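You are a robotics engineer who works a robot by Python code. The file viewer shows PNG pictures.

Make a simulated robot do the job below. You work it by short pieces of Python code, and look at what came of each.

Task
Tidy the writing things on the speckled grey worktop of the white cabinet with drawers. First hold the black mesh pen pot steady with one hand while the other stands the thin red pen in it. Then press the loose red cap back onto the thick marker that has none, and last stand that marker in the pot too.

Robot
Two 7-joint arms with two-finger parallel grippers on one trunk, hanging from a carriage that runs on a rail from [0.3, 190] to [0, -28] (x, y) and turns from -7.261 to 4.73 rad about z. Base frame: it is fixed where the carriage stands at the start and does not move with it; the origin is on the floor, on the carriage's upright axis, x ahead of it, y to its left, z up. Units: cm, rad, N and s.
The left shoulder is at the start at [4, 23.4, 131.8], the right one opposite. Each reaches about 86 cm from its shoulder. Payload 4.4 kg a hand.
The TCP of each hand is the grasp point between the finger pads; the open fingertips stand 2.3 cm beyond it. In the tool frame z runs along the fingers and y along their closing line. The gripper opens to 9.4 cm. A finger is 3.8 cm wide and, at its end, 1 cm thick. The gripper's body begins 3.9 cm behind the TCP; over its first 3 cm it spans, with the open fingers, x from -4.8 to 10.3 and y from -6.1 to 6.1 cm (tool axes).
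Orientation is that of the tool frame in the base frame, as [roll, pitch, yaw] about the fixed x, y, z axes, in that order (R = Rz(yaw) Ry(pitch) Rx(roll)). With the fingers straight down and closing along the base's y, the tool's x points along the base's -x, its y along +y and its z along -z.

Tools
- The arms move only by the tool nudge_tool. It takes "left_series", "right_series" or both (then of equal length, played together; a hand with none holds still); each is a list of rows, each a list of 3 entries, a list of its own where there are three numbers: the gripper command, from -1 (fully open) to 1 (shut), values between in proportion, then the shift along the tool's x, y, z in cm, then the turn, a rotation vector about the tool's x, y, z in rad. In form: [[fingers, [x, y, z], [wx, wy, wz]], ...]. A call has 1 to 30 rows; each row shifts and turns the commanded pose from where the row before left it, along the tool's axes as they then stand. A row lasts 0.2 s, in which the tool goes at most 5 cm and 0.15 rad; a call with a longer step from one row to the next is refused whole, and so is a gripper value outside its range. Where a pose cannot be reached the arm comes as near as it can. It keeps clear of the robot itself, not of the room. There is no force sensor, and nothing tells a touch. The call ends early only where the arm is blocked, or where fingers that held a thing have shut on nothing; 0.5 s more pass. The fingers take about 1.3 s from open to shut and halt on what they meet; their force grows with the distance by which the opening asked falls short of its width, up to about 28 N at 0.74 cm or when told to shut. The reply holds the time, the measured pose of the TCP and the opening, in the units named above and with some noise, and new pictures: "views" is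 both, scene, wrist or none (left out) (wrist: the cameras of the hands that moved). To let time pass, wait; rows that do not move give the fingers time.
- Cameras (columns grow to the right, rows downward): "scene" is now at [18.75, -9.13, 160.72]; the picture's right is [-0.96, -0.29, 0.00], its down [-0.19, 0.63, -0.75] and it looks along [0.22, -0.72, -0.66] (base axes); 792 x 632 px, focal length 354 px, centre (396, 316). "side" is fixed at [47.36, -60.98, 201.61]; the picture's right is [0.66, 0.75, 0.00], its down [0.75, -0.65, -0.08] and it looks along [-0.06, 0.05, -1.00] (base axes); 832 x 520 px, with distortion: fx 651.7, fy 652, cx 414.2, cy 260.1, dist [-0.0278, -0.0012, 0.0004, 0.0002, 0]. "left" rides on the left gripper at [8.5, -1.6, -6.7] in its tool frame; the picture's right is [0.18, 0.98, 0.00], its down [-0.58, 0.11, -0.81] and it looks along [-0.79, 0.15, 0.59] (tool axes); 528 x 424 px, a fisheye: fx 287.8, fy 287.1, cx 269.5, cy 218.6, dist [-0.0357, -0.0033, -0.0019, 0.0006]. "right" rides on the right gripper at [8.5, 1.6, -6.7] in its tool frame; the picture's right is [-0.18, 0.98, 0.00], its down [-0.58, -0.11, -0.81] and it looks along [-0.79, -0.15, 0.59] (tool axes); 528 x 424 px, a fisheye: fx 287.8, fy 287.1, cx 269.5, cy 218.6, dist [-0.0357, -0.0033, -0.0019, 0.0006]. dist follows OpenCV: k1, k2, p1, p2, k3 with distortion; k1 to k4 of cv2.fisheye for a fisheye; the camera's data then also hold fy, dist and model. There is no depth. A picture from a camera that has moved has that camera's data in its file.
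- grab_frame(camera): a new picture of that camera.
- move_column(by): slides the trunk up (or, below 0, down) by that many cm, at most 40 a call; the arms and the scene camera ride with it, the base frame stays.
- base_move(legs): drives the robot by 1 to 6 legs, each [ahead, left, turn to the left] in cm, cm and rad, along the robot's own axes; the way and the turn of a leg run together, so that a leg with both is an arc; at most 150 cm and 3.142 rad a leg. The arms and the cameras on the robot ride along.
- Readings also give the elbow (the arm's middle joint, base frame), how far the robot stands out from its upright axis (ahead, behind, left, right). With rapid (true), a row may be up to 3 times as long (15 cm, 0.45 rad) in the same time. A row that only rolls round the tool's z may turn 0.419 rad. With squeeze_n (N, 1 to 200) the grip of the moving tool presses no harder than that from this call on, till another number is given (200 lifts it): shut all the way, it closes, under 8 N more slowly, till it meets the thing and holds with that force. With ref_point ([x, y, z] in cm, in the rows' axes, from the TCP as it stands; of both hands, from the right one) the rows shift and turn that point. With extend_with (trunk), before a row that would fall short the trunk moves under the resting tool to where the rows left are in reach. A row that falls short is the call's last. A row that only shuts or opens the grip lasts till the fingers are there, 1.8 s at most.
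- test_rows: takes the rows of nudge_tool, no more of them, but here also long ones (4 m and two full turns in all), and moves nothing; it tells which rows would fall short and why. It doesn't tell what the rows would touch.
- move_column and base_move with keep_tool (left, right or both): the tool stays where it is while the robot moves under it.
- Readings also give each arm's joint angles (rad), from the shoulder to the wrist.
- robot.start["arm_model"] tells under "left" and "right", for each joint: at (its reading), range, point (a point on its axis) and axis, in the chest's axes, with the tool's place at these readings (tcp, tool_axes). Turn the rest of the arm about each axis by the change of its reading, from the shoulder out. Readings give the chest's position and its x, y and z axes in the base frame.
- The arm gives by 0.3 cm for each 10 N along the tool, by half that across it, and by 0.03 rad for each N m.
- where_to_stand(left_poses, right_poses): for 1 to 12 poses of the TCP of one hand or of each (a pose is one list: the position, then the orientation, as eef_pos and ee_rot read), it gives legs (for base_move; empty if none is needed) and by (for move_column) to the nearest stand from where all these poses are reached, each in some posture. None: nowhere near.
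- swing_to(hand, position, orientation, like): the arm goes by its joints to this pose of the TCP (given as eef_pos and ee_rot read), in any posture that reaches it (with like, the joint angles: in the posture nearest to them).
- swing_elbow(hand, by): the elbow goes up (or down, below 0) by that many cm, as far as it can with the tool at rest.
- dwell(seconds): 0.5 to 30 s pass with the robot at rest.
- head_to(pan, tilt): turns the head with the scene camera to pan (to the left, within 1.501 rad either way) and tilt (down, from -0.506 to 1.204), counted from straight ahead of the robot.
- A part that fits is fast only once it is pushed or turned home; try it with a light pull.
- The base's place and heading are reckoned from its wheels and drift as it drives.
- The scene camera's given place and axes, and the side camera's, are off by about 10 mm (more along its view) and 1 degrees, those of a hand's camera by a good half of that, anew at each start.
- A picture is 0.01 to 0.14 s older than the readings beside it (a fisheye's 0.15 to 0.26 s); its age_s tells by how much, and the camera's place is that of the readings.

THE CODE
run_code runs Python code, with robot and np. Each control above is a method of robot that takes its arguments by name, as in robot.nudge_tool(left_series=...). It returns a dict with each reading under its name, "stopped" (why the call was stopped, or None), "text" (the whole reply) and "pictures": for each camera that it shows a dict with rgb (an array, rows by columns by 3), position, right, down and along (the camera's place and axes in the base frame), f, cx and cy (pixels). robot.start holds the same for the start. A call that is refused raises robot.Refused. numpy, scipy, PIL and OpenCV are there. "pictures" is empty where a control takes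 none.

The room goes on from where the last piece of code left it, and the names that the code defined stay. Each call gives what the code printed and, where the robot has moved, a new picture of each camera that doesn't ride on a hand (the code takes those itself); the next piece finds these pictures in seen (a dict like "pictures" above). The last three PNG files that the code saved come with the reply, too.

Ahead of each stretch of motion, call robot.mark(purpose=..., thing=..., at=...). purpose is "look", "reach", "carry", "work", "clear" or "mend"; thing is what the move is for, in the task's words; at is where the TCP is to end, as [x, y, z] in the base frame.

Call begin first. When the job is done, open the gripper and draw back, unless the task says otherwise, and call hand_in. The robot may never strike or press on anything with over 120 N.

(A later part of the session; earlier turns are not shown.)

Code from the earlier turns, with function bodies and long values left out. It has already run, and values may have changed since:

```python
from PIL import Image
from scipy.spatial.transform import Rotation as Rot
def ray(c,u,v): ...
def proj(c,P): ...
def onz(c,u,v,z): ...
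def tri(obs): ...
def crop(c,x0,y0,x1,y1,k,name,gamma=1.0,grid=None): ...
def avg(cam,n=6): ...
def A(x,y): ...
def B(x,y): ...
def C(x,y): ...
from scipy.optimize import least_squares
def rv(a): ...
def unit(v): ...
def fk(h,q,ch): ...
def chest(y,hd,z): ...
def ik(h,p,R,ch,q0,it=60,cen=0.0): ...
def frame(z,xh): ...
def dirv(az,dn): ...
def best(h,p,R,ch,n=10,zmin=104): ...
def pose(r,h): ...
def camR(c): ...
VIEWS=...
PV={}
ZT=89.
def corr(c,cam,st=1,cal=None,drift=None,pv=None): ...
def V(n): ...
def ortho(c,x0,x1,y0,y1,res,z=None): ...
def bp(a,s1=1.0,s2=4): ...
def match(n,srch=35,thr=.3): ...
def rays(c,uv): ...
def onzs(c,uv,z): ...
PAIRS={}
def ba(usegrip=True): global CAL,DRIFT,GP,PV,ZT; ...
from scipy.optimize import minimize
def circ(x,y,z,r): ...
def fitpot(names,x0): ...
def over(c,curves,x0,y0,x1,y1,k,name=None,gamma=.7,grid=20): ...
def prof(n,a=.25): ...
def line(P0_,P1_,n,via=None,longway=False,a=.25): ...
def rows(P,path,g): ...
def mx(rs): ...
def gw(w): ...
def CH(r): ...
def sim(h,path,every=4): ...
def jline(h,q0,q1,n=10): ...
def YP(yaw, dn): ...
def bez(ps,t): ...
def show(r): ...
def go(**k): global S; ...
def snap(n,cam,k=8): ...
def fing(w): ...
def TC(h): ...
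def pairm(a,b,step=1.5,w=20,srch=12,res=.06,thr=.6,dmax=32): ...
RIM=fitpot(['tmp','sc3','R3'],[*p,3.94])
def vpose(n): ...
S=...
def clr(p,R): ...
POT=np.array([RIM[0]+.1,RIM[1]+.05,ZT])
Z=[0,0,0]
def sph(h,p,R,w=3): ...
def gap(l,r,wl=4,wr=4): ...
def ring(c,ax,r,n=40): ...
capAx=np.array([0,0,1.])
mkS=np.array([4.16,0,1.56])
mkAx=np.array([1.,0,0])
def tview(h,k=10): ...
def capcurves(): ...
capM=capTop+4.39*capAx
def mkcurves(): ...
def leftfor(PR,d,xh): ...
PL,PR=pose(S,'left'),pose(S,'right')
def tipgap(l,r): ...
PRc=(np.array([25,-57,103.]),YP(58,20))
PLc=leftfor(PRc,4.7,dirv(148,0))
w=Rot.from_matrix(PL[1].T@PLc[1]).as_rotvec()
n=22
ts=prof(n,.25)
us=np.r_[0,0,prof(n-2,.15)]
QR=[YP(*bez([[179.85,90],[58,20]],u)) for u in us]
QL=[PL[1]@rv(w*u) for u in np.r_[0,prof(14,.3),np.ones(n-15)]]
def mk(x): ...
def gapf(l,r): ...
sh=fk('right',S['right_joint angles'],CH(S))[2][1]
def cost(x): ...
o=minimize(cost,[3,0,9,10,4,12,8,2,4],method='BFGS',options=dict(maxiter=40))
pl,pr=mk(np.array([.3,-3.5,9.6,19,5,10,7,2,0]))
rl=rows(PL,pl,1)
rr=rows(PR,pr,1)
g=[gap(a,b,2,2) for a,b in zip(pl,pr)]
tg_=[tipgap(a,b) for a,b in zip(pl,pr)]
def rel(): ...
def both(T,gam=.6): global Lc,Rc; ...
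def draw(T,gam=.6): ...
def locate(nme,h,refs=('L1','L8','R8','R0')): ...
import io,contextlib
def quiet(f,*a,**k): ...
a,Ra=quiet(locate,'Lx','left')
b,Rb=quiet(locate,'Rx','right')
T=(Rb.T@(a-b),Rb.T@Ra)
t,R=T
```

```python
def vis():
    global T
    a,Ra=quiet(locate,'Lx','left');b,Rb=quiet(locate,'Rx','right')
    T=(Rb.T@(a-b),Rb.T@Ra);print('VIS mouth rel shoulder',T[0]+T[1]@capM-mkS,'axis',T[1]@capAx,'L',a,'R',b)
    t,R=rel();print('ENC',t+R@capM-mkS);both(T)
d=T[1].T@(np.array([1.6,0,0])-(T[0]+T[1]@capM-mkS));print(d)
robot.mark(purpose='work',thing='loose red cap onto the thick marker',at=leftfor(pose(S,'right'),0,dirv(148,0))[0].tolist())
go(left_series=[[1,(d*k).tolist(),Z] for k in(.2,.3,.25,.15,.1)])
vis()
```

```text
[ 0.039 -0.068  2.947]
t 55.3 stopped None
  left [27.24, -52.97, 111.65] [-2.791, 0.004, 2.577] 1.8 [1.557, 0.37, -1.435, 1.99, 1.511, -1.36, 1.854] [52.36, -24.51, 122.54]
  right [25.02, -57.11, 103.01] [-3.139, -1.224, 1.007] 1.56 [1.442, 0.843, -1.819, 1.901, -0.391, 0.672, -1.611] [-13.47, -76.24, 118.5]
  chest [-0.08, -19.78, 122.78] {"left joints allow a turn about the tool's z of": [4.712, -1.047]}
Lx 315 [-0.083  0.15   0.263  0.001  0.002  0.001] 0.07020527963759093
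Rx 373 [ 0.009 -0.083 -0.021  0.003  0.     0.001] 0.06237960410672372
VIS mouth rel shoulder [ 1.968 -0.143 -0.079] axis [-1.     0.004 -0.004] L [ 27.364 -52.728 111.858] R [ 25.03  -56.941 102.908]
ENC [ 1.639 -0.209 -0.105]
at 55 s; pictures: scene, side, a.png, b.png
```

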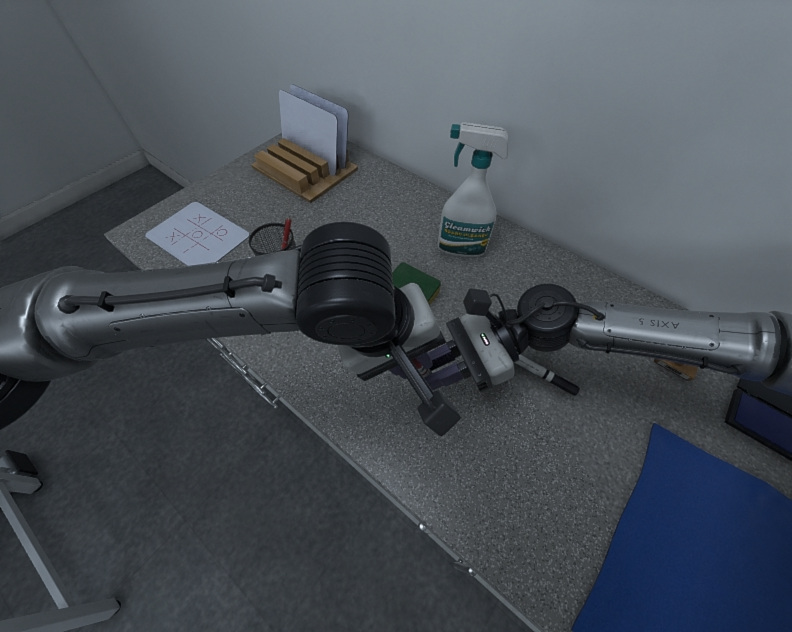

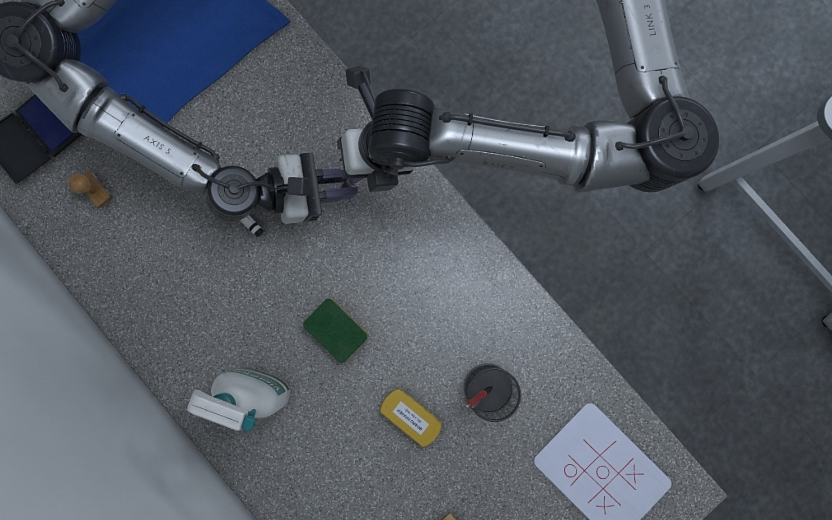

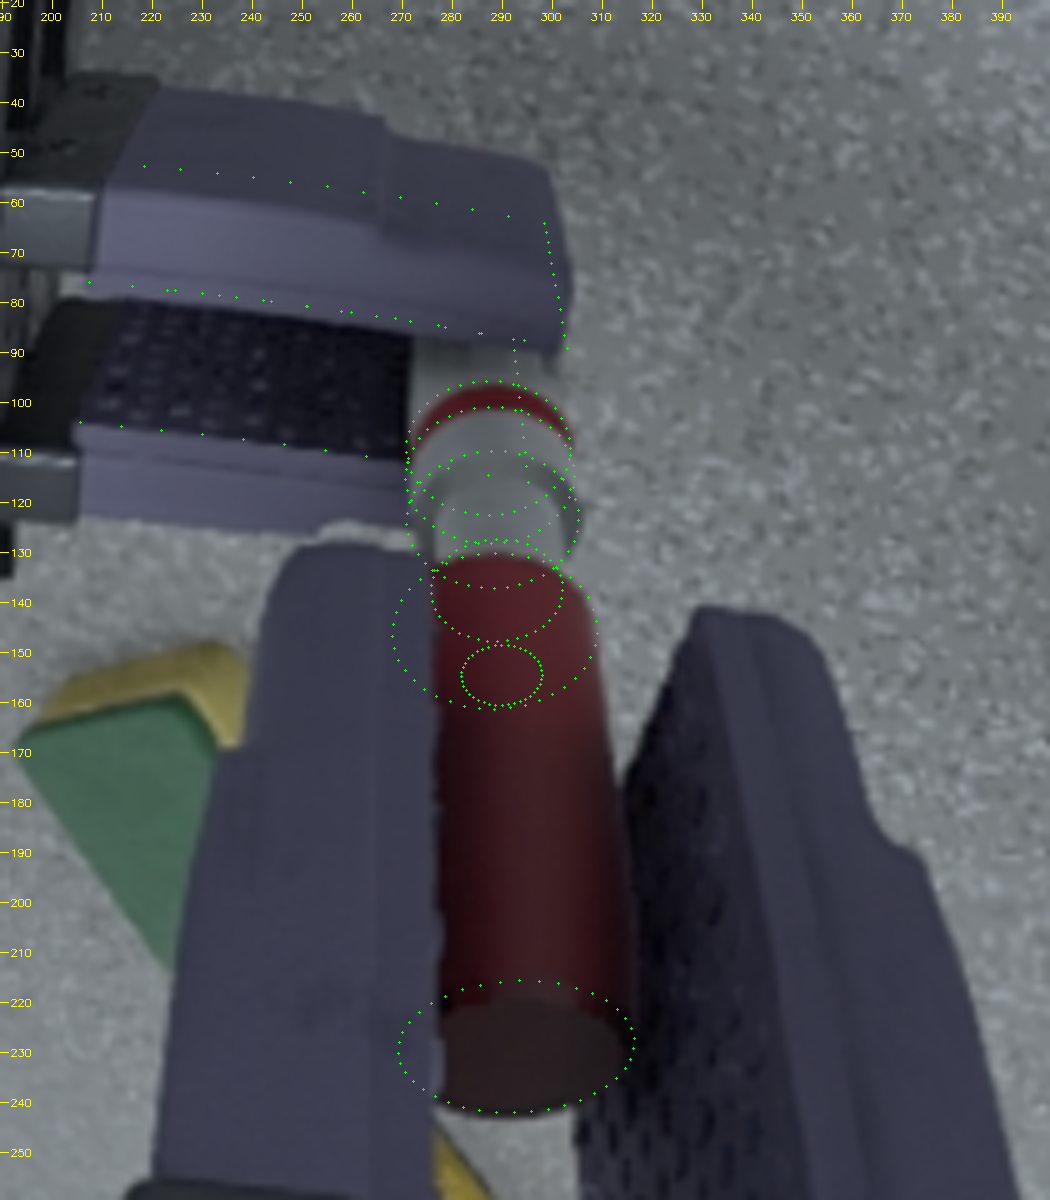

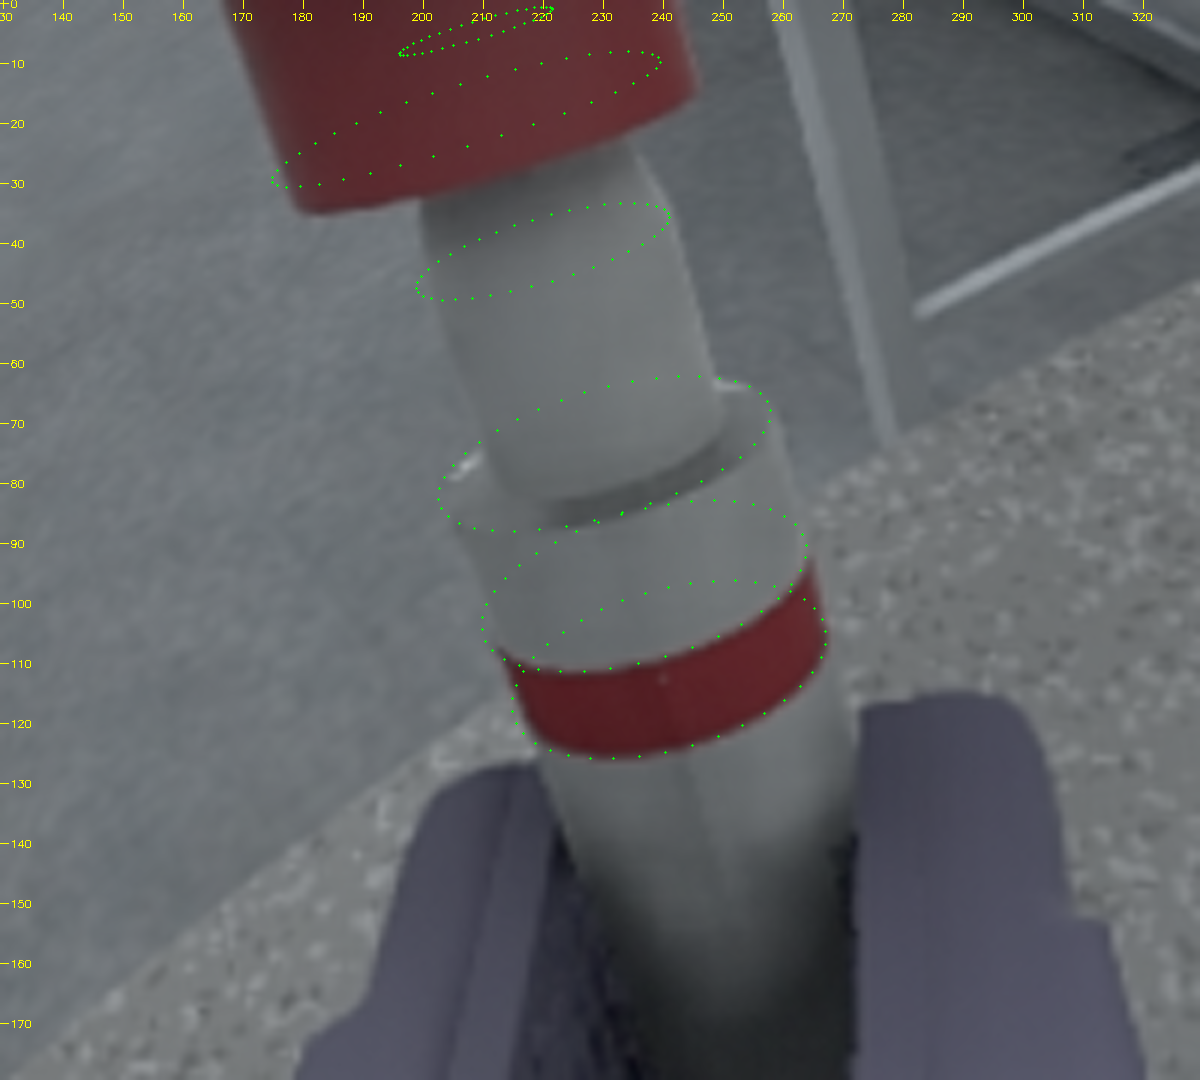

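```python
d1=T[1].T@np.array([-.5,.05,.08])
go(left_series=[[1,d1.tolist(),Z]]+[[1,[0,0,k],Z] for k in(.45,.4,.3,.25,.2,.15,.1)])
vis()
```

```text
t 57.4 stopped None
  left [26.98, -53.33, 109.75] [-2.79, 0.004, 2.577] 1.8 [1.527, 0.354, -1.457, 1.979, 1.47, -1.34, 1.855] [52.28, -24.71, 121.34]
  right [24.71, -57.14, 102.71] [-3.136, -1.218, 1.005] 1.56 [1.442, 0.845, -1.822, 1.899, -0.394, 0.672, -1.611] [-13.42, -76.25, 118.14]
  chest [-0.08, -19.78, 122.78] {"left joints allow a turn about the tool's z of": [4.712, -1.222]}
Lx 288 [ 0.108 -0.093 -0.041 -0.001 -0.004  0.001] 0.07150636889670636
Rx 374 [ 0.126 -0.053 -0.03   0.001  0.     0.002] 0.05986684914591933
VIS mouth rel shoulder [ 0.121 -0.021  0.024] axis [-1.     0.009  0.003] L [ 27.104 -53.374 109.779] R [ 24.938 -57.091 102.622]
ENC [0.059 0.01  0.172]
at 57 s; pictures: scene, side, a.png, b.png
```

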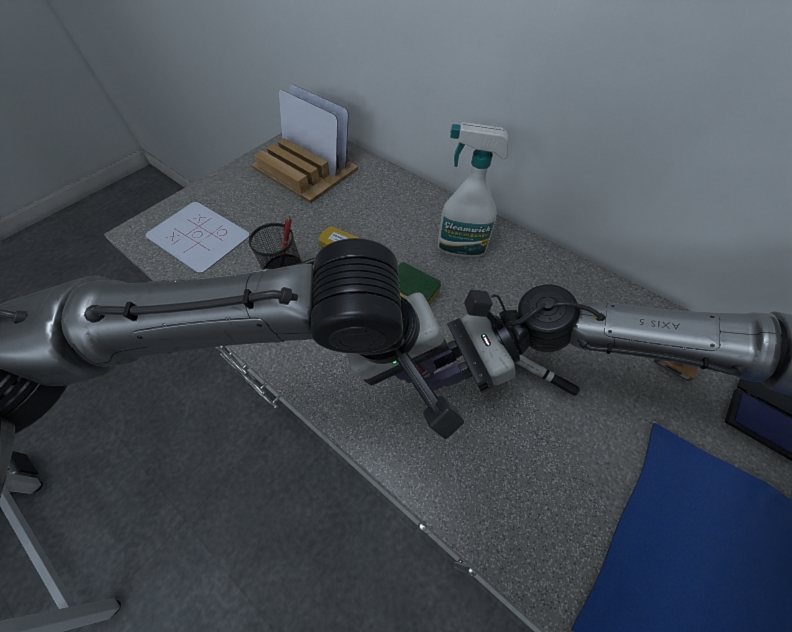

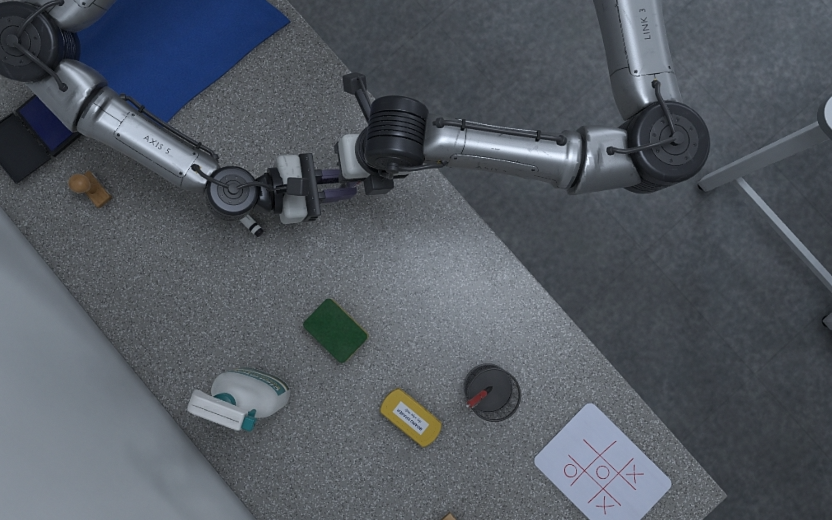

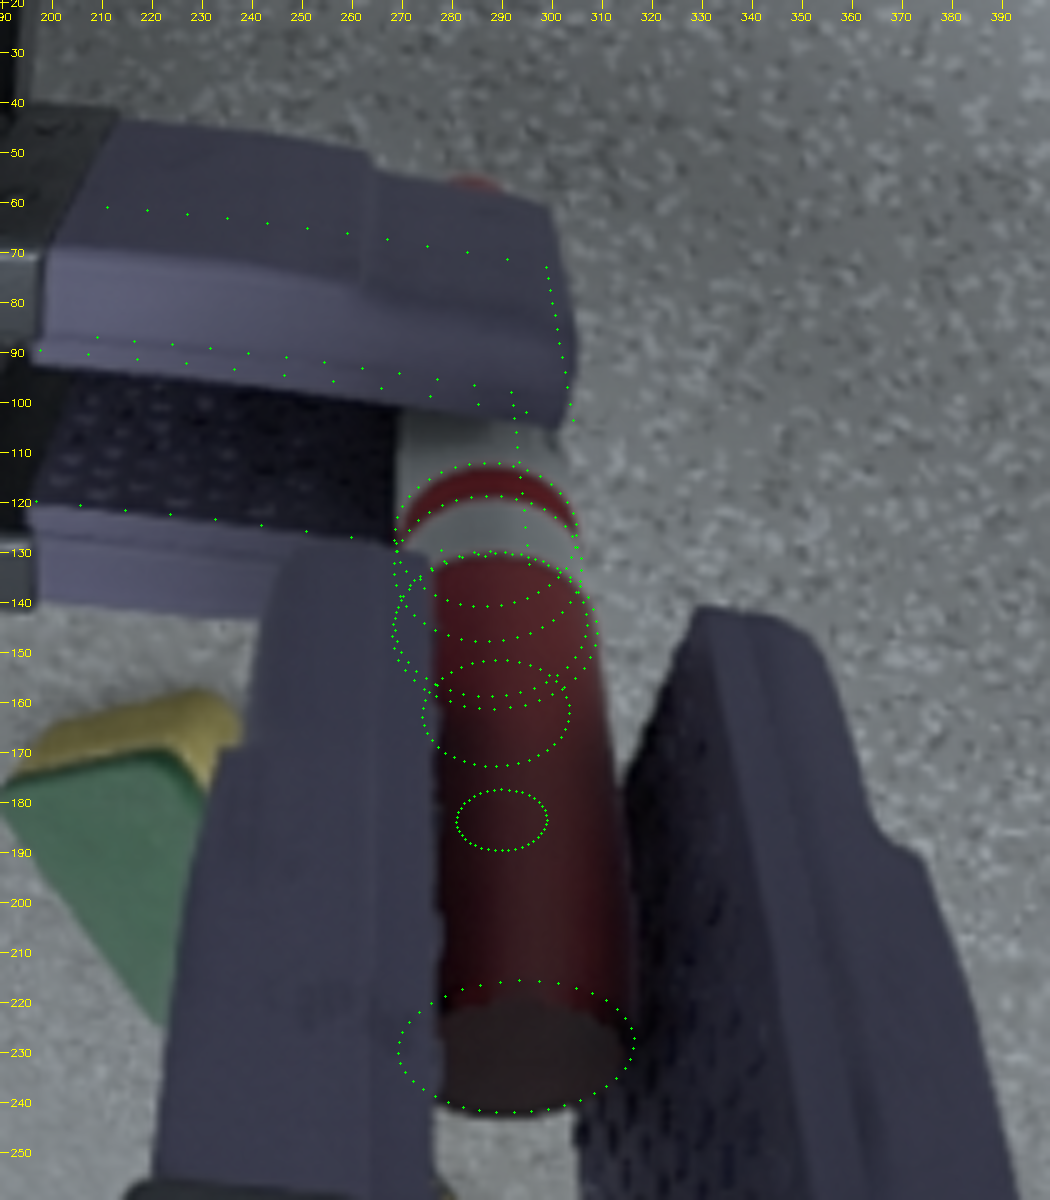

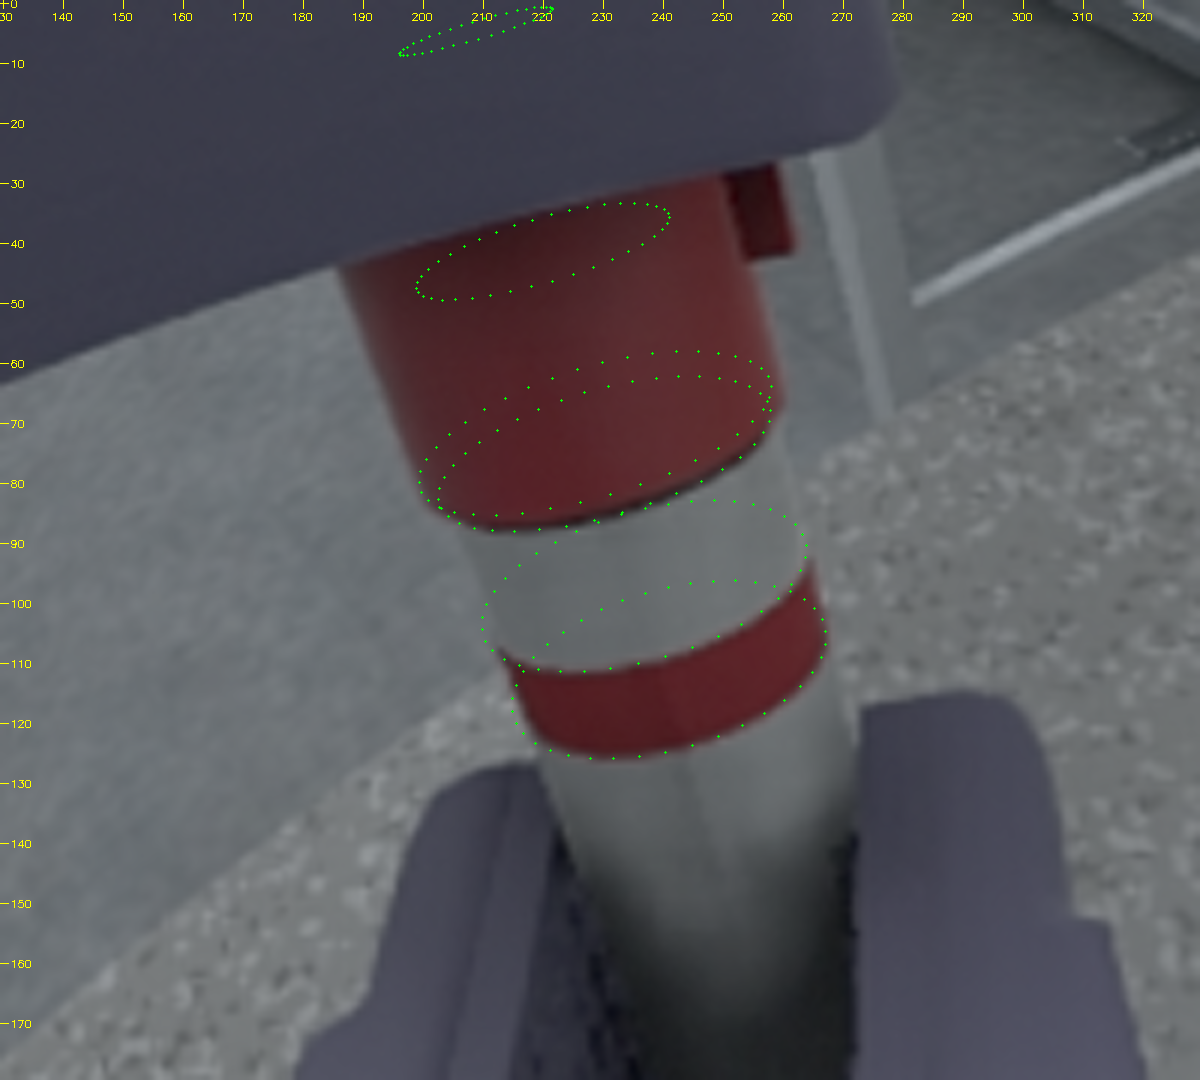

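```python
Rc1=Rc
go(left_series=[[1,[0,0,k],Z] for k in(.2,.2,.1,0)])
vis()
Image.fromarray(np.hstack([crop(c,190,45,275,130,9,None,.6) for c in(Rc1,Rc)])).save('c.png')
```

```text
t 58.2 stopped None
  left [26.98, -53.45, 109.47] [-2.789, 0.003, 2.577] 1.8 [1.522, 0.354, -1.459, 1.976, 1.464, -1.337, 1.854] [51.76, -24.88, 121.19]
  right [24.77, -57.4, 102.62] [-3.125, -1.216, 0.986] 1.56 [1.442, 0.846, -1.827, 1.897, -0.396, 0.668, -1.607] [-13.42, -76.25, 118.14]
  chest [-0.08, -19.78, 122.78] {"left joints allow a turn about the tool's z of": [4.712, -1.396]}
Lx 290 [ 0.017  0.086 -0.005  0.001 -0.001 -0.001] 0.07042364043212501
Rx 377 [ 0.088  0.049  0.082  0.001 -0.003  0.003] 0.06400608412165809
VIS mouth rel shoulder [0.025 0.    0.055] axis [-1.     0.008  0.002] L [ 27.065 -53.426 109.511] R [ 24.854 -57.136 102.466]
ENC [-0.087 -0.158  0.307]
at 58 s; pictures: scene, side, a.png, b.png, c.png
```

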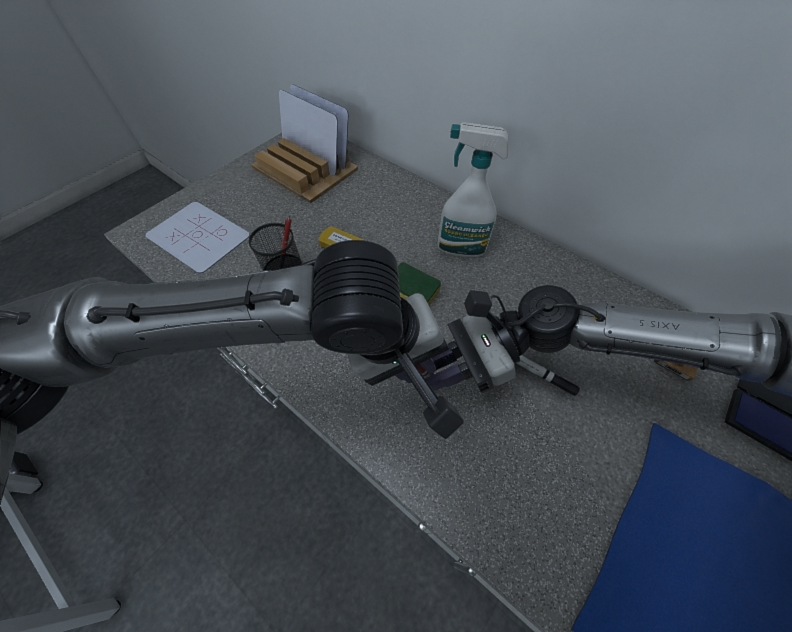

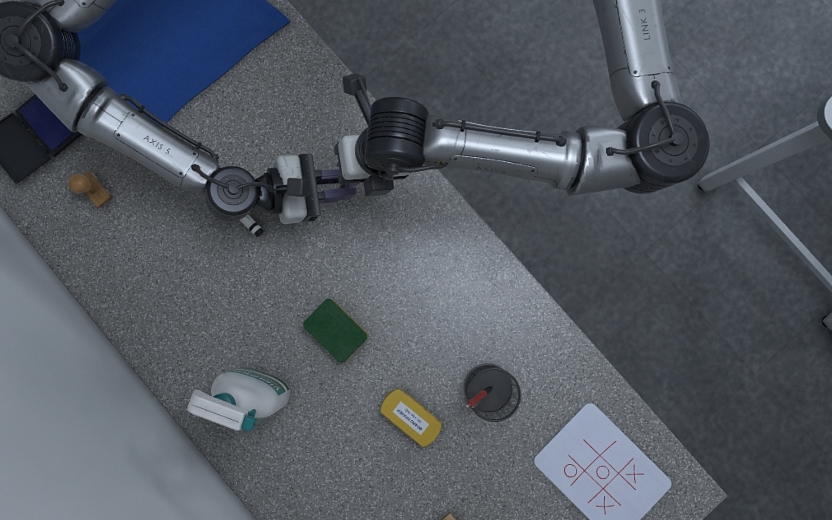

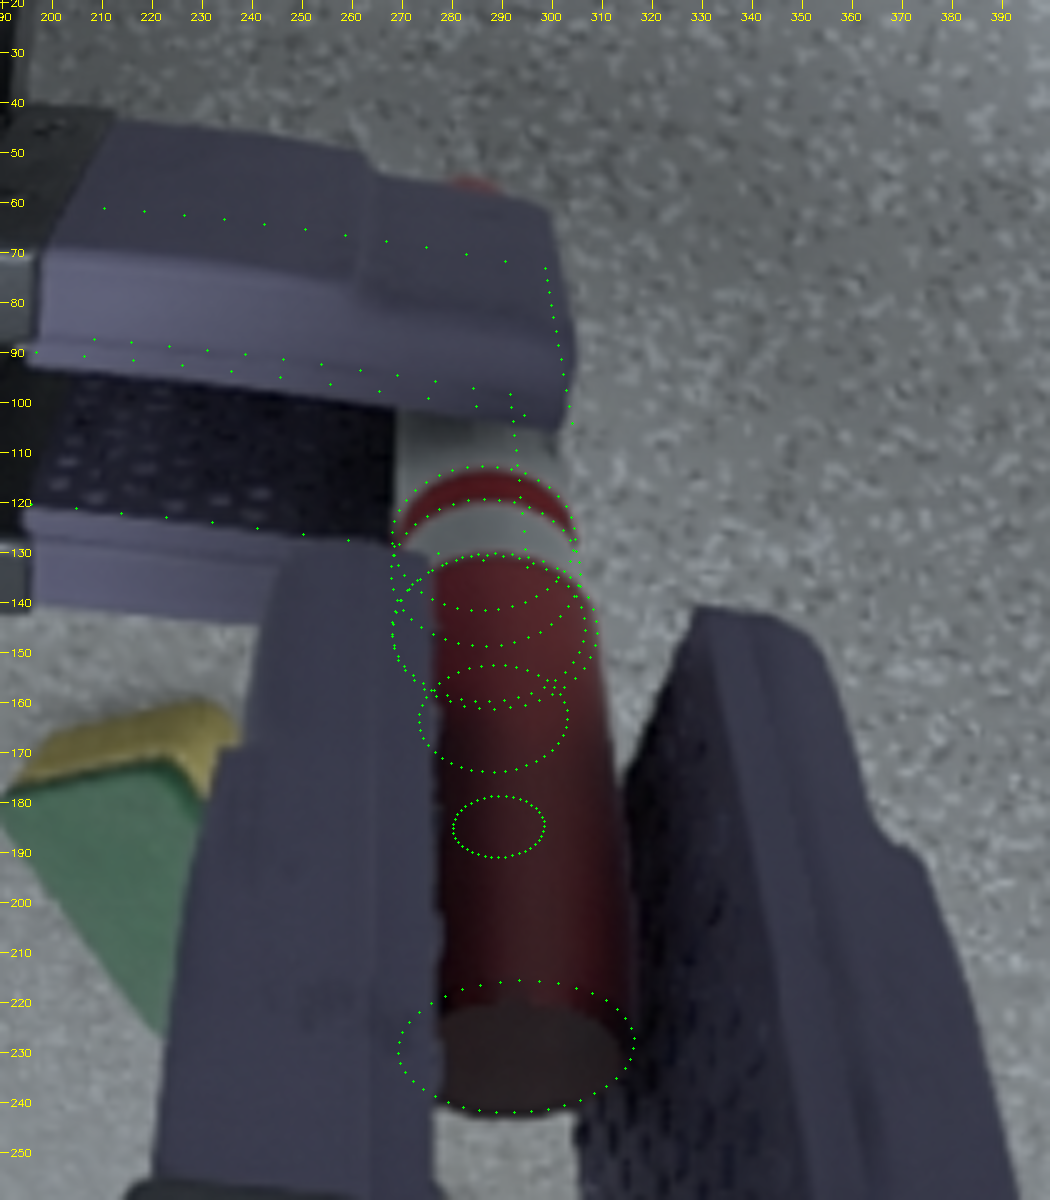

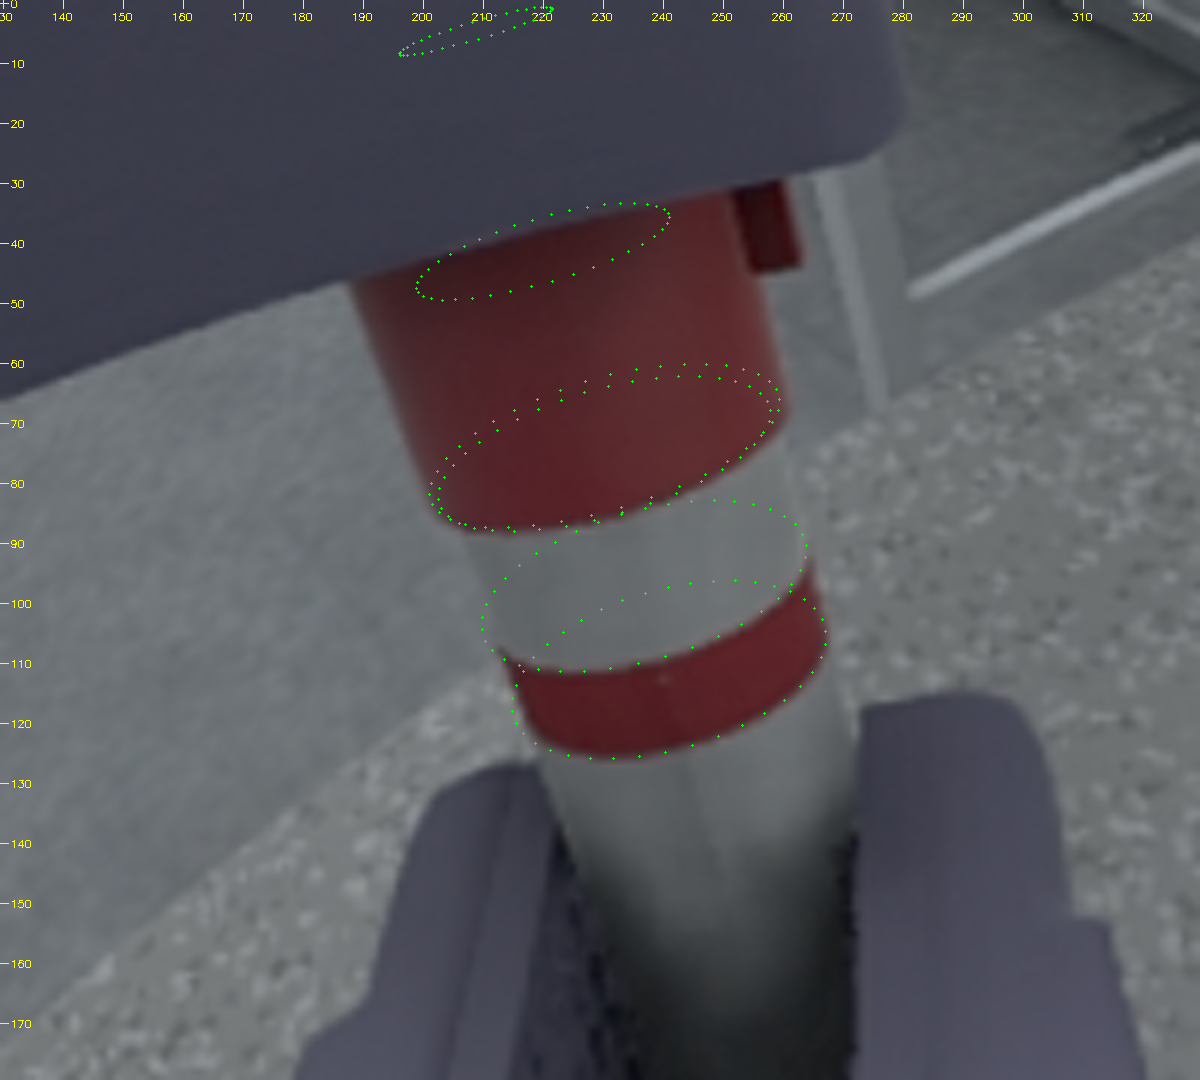

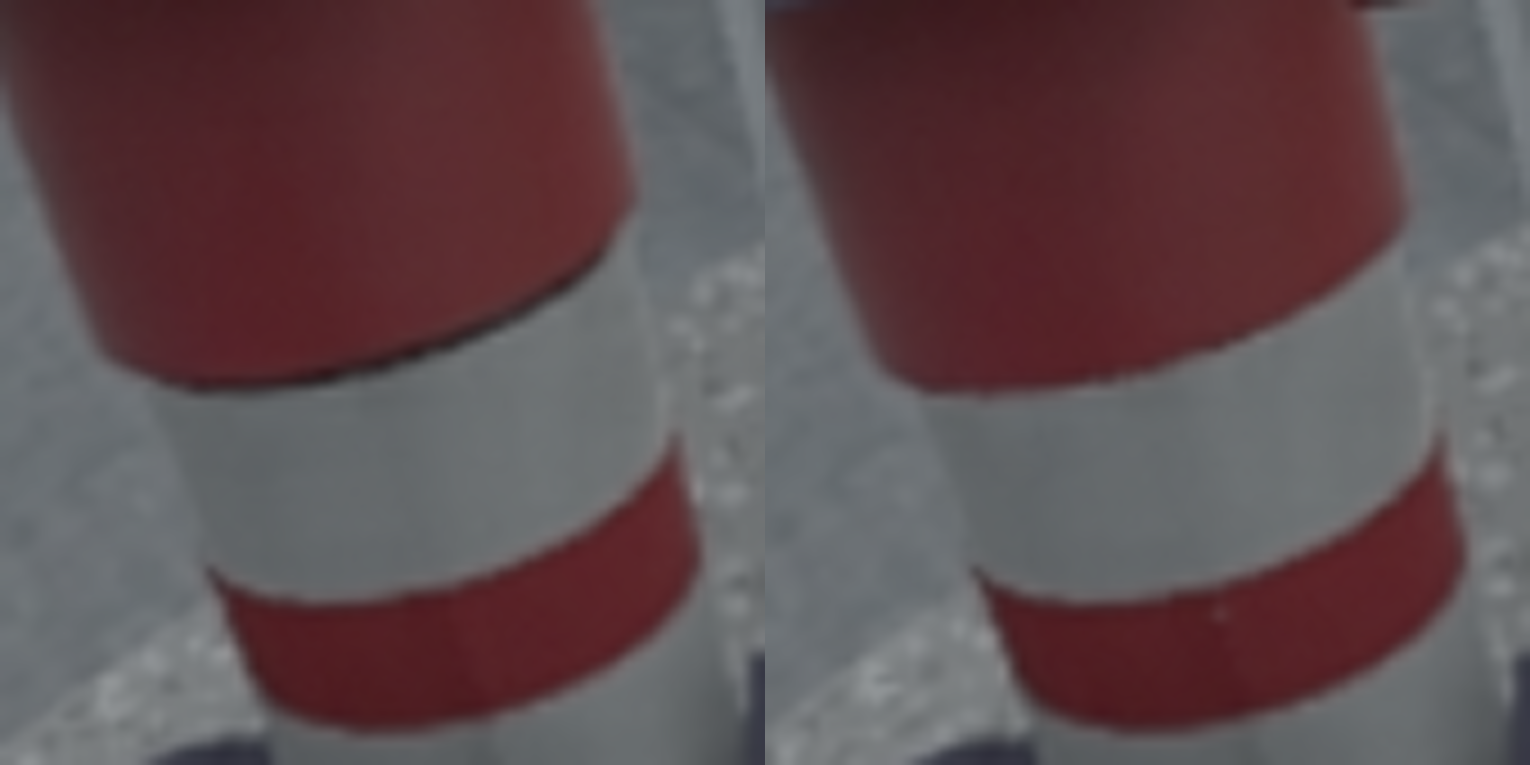

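```python
Rc2=Rc
go(left_series=[[1,[0,0,k],Z] for k in(-.4,-.4,-.2)])
Rc3=tview('right')
go(right_series=[[1,Z,Z]],squeeze_n=2)
Rc4=tview('right')
go(left_series=[[1,[0,0,k],Z] for k in(-.2,-.25,-.25,-.1)])
vis()
Image.fromarray(np.hstack([crop(c,185,25,275,135,5,None,.6) for c in(Rc2,Rc3,Rc4,Rc)])).save('c.png')
```

```text
t 59.2 stopped None
  left [27.09, -53.47, 109.7] [-2.793, 0.005, 2.58] 1.79 [1.536, 0.356, -1.468, 1.979, 1.475, -1.335, 1.859] [52.32, -24.8, 121.88]
  right [24.93, -57.17, 102.82] [-3.131, -1.223, 0.999] 1.56 [1.44, 0.845, -1.822, 1.901, -0.393, 0.67, -1.611] [-13.61, -76.34, 118.72]
  chest [-0.01, -19.8, 122.85] {"left joints allow a turn about the tool's z of": [4.712, -1.222]}
t 59.9 stopped None
  left [27.06, -53.51, 109.67] [-2.793, 0.007, 2.577] 1.79 [1.536, 0.356, -1.468, 1.977, 1.475, -1.333, 1.857] [51.93, -24.96, 121.89]
  right [24.94, -57.17, 102.85] [-3.13, -1.219, 0.996] 1.64 [1.443, 0.843, -1.824, 1.901, -0.394, 0.67, -1.606] [-13.78, -76.12, 118.99]
  chest [-0.02, -19.79, 122.85] {"right joints allow a turn about the tool's z of": [5.411, -1.92]}
t 61.1 stopped None
  left [27.14, -53.3, 110.5] [-2.793, 0.007, 2.577] 1.79 [1.543, 0.361, -1.459, 1.984, 1.485, -1.34, 1.857] [52.26, -24.78, 122.05]
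  right [25.08, -57.03, 103.14] [-3.135, -1.221, 1.004] 1.64 [1.443, 0.841, -1.82, 1.902, -0.393, 0.668, -1.607] [-13.48, -76.35, 118.53]
  chest [-0.02, -19.79, 122.85] {"left joints allow a turn about the tool's z of": [4.712, -1.047]}
Lx 292 [ 0.085 -0.125 -0.097  0.001  0.002  0.   ] 0.07353599197314509
Rx 372 [ 0.092 -0.036 -0.034  0.004  0.001  0.   ] 0.061107228001418434
VIS mouth rel shoulder [ 0.251  0.009 -0.01 ] axis [-1.     0.006 -0.003] L [ 27.272 -53.196 110.358] R [ 25.07  -56.888 103.053]
ENC [ 0.293 -0.116 -0.082]
at 61 s; pictures: scene, side, a.png, b.png, c.png
```

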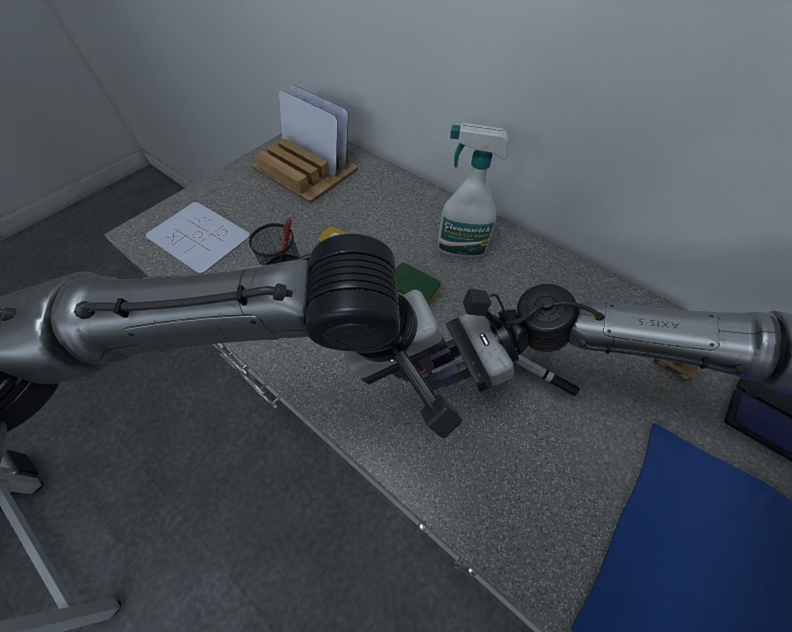

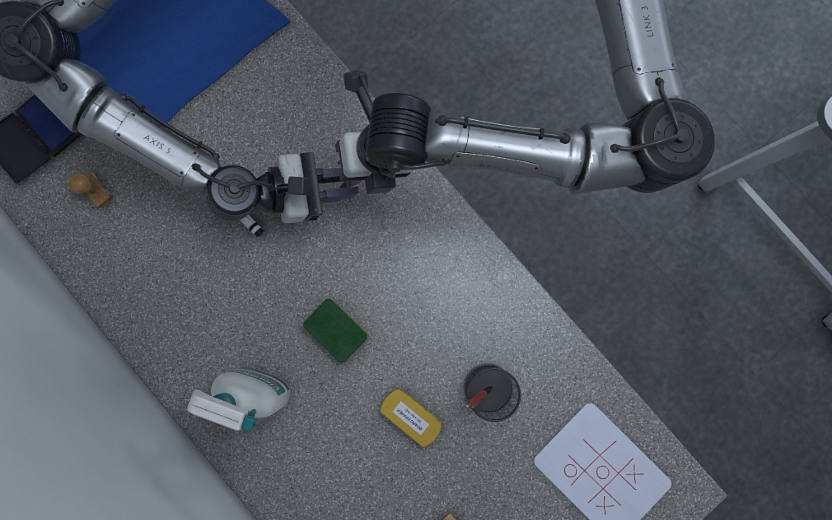

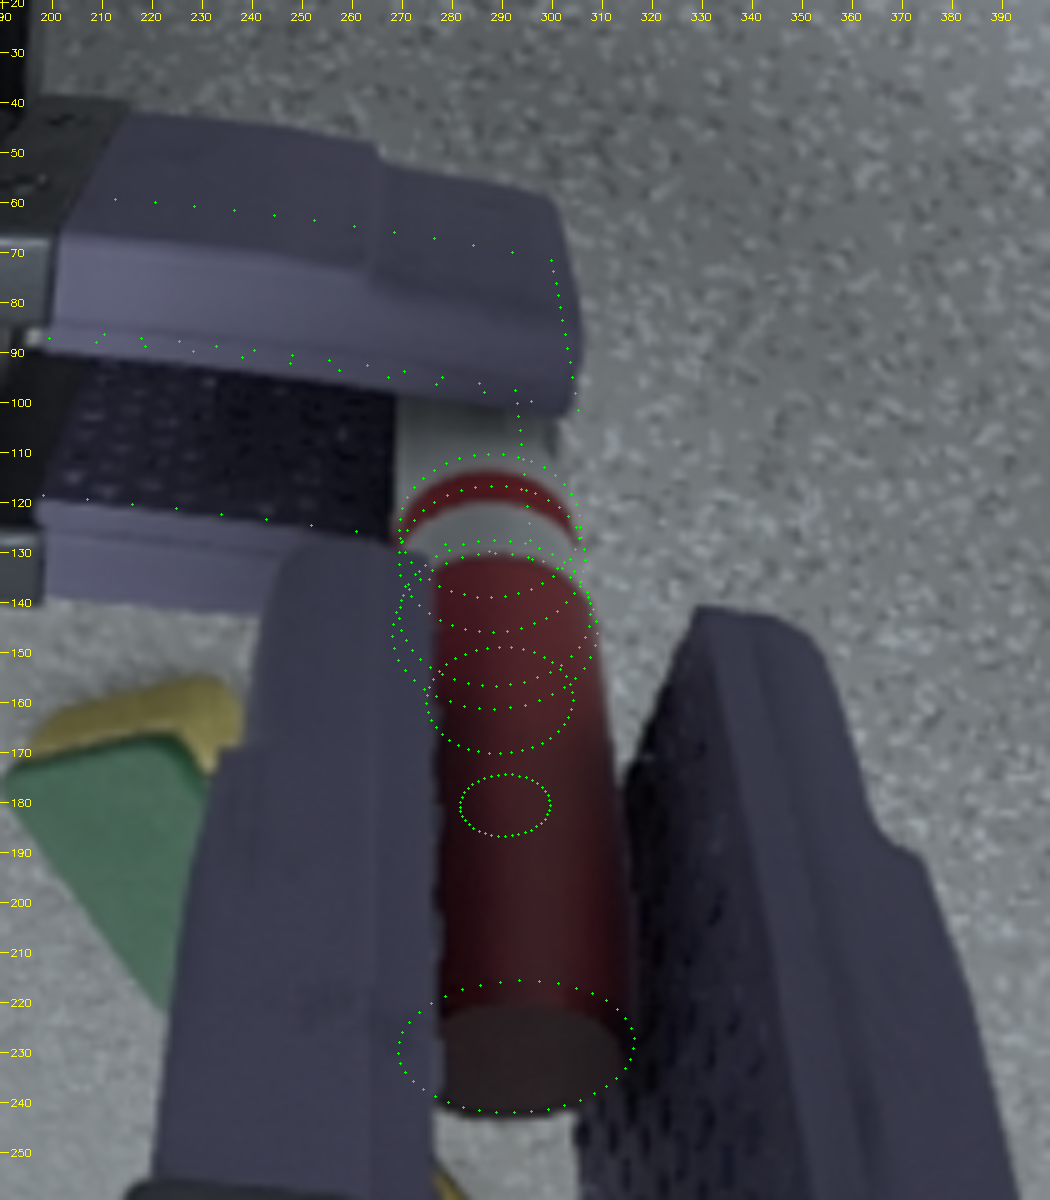

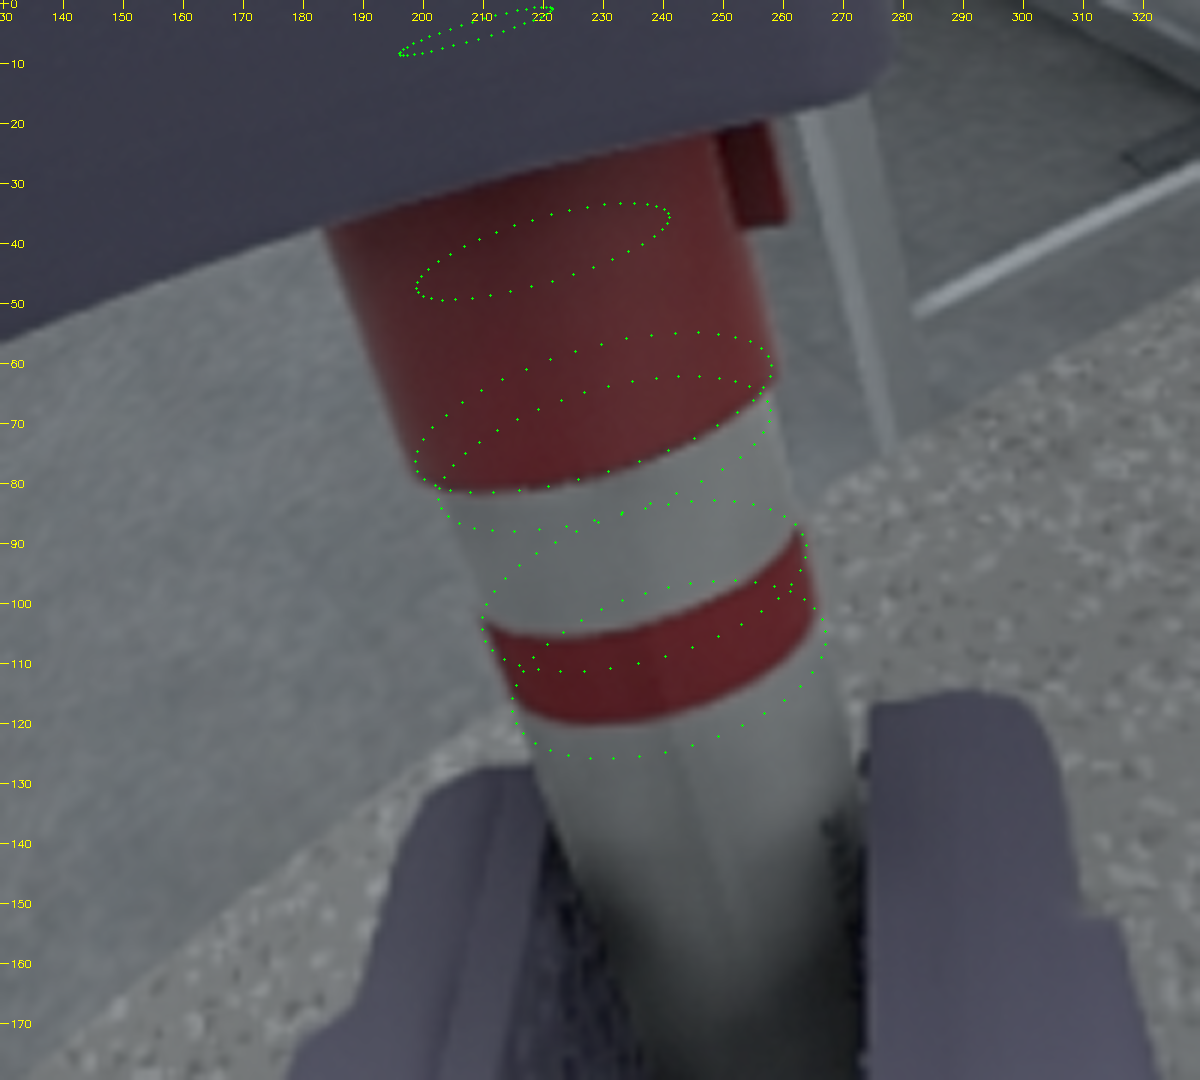

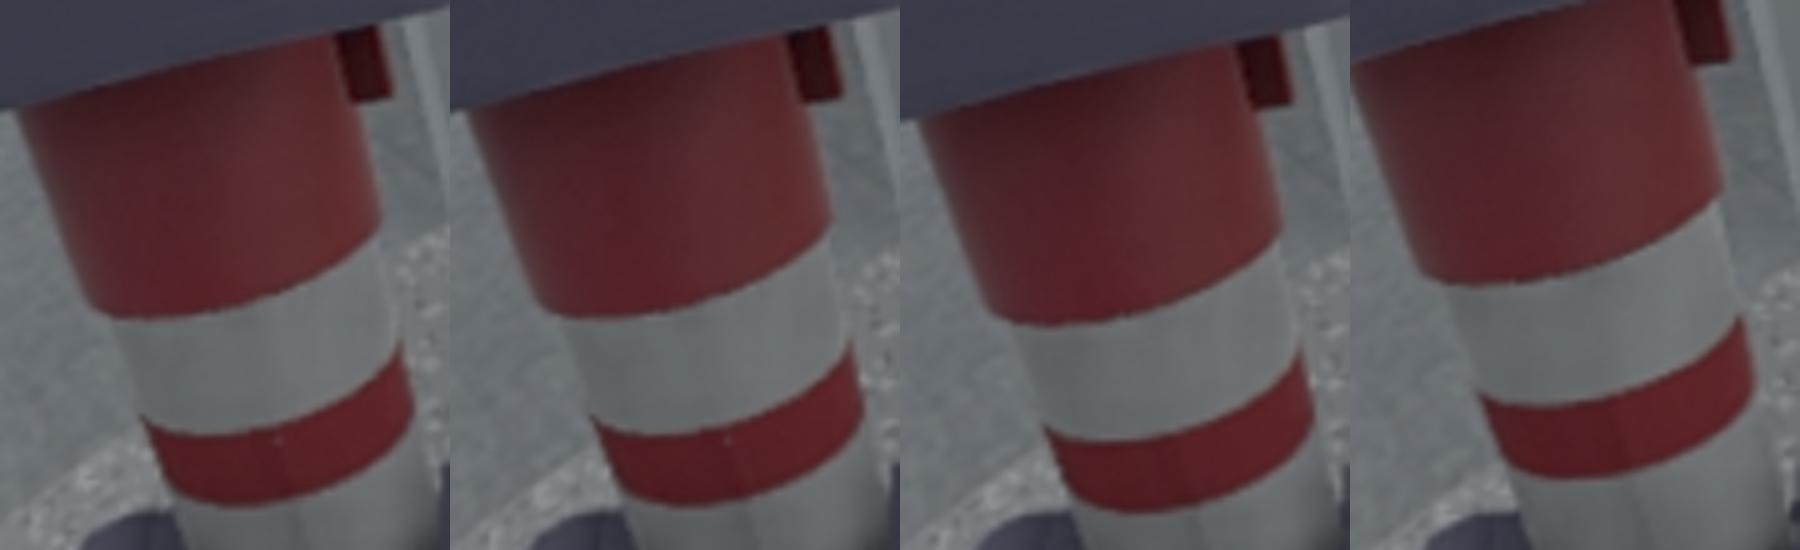

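```python
endT=capM+9.3*capAx
bot=POT+[-1.0,1.05,.5];uax=unit([-.8,.95,9.3]);Rm=frame(-uax,dirv(142,0))
pfin=bot-Rm@endT;pab=pfin+[0,0,12.5]
PL,PR=pose(S,'left'),pose(S,'right')
pt=PR[0]-8*PR[1][:,2]+[0,0,1]
robot.mark(purpose='clear',thing='thick marker',at=pt.tolist())
go(right_series=[[gw(5),Z,Z]]+rows(PR,line(PR,(pt,PR[1]),5),-1),squeeze_n=200)
crop(avg('right'),0,0,528,424,2,'c.png',.7)
PL=pose(S,'left');pl=line(PL,(pab,Rm),14,via=[44,-53,119],a=.3);rl=rows(PL,pl,1);print(mx(rl));print(np.array([p+R@endT-POT for p,R in pl]).round(1).tolist())
t=robot.test_rows(left_series=rl+rows(pl[-1],[(pfin,Rm)],1))['text'];print(t)
if 'short' not in t and S['stopped'] is None:
    robot.mark(purpose='carry',thing='capped thick marker to the pen pot',at=pfin.tolist())
    go(left_series=rl)
    PLv=quiet(locate,'Lx','left',refs=('L1','L2','R2','R0'));print(PLv[0])
    Lc=tview('left');w2t=lambda P:(np.array(P)-PLv[0])@PLv[1]
    over(Lc,[w2t(circ(POT[0],POT[1],RIM[2],3.95)),w2t(circ(POT[0],POT[1],ZT+.3,3.8)),ring(endT,capAx,.7),w2t(ring(bot,uax,.8))],100,0,428,280,4,'a.png',.7)
```

```text
t 63.4 stopped None
  left [27.24, -53.14, 110.59] [-2.791, 0.004, 2.575] 1.79 [1.539, 0.363, -1.459, 1.986, 1.484, -1.337, 1.855] [52.23, -24.43, 122.33]
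  right [20.92, -63.17, 106.75] [-3.135, -1.221, 1.004] 9.38 [1.501, 0.984, -1.791, 1.859, -0.363, 0.871, -1.614] [-18.57, -76.26, 120.84]
  chest [-0.07, -19.71, 123.17] {"right joints allow a turn about the tool's z of": [5.236, -1.745]}
(np.float64(3.35), np.float64(0.032))
[[-39.0, 3.2, 7.4], [-37.3, 3.3, 8.1], [-34.7, 3.4, 9.0], [-31.4, 3.5, 10.1], [-27.9, 3.5, 11.0], [-24.5, 3.5, 11.8], [-20.9, 3.3, 12.4], [-17.4, 3.1, 12.9], [-13.8, 2.8, 13.2], [-10.2, 2.4, 13.3], [-6.6, 1.9, 13.3], [-3.9, 1.5, 13.2], [-2.0, 1.2, 13.1], [-1.0, 1.0, 13.0]]
every row is in reach
t 66.7 stopped None
  left [62.8, -57.64, 116.91] [-3.112, 0.131, 2.486] 1.79 [1.693, 0.335, -1.489, 0.89, 1.522, -1.62, 0.691] [51.33, -25.23, 127.48]
  right [20.94, -63.2, 106.79] [-3.135, -1.221, 1.004] 9.38 [1.506, 0.986, -1.789, 1.861, -0.363, 0.873, -1.607] [-18.72, -76.21, 120.6]
  chest [0.01, -19.65, 122.75] {"left joints allow a turn about the tool's z of": [3.665, -2.269]}
Lx 269 [-0.08   0.057  0.108 -0.001  0.012  0.001] 0.08571280189445929
[ 62.641 -57.437 116.996]
at 67 s; pictures: scene, side, c.png, a.png
```

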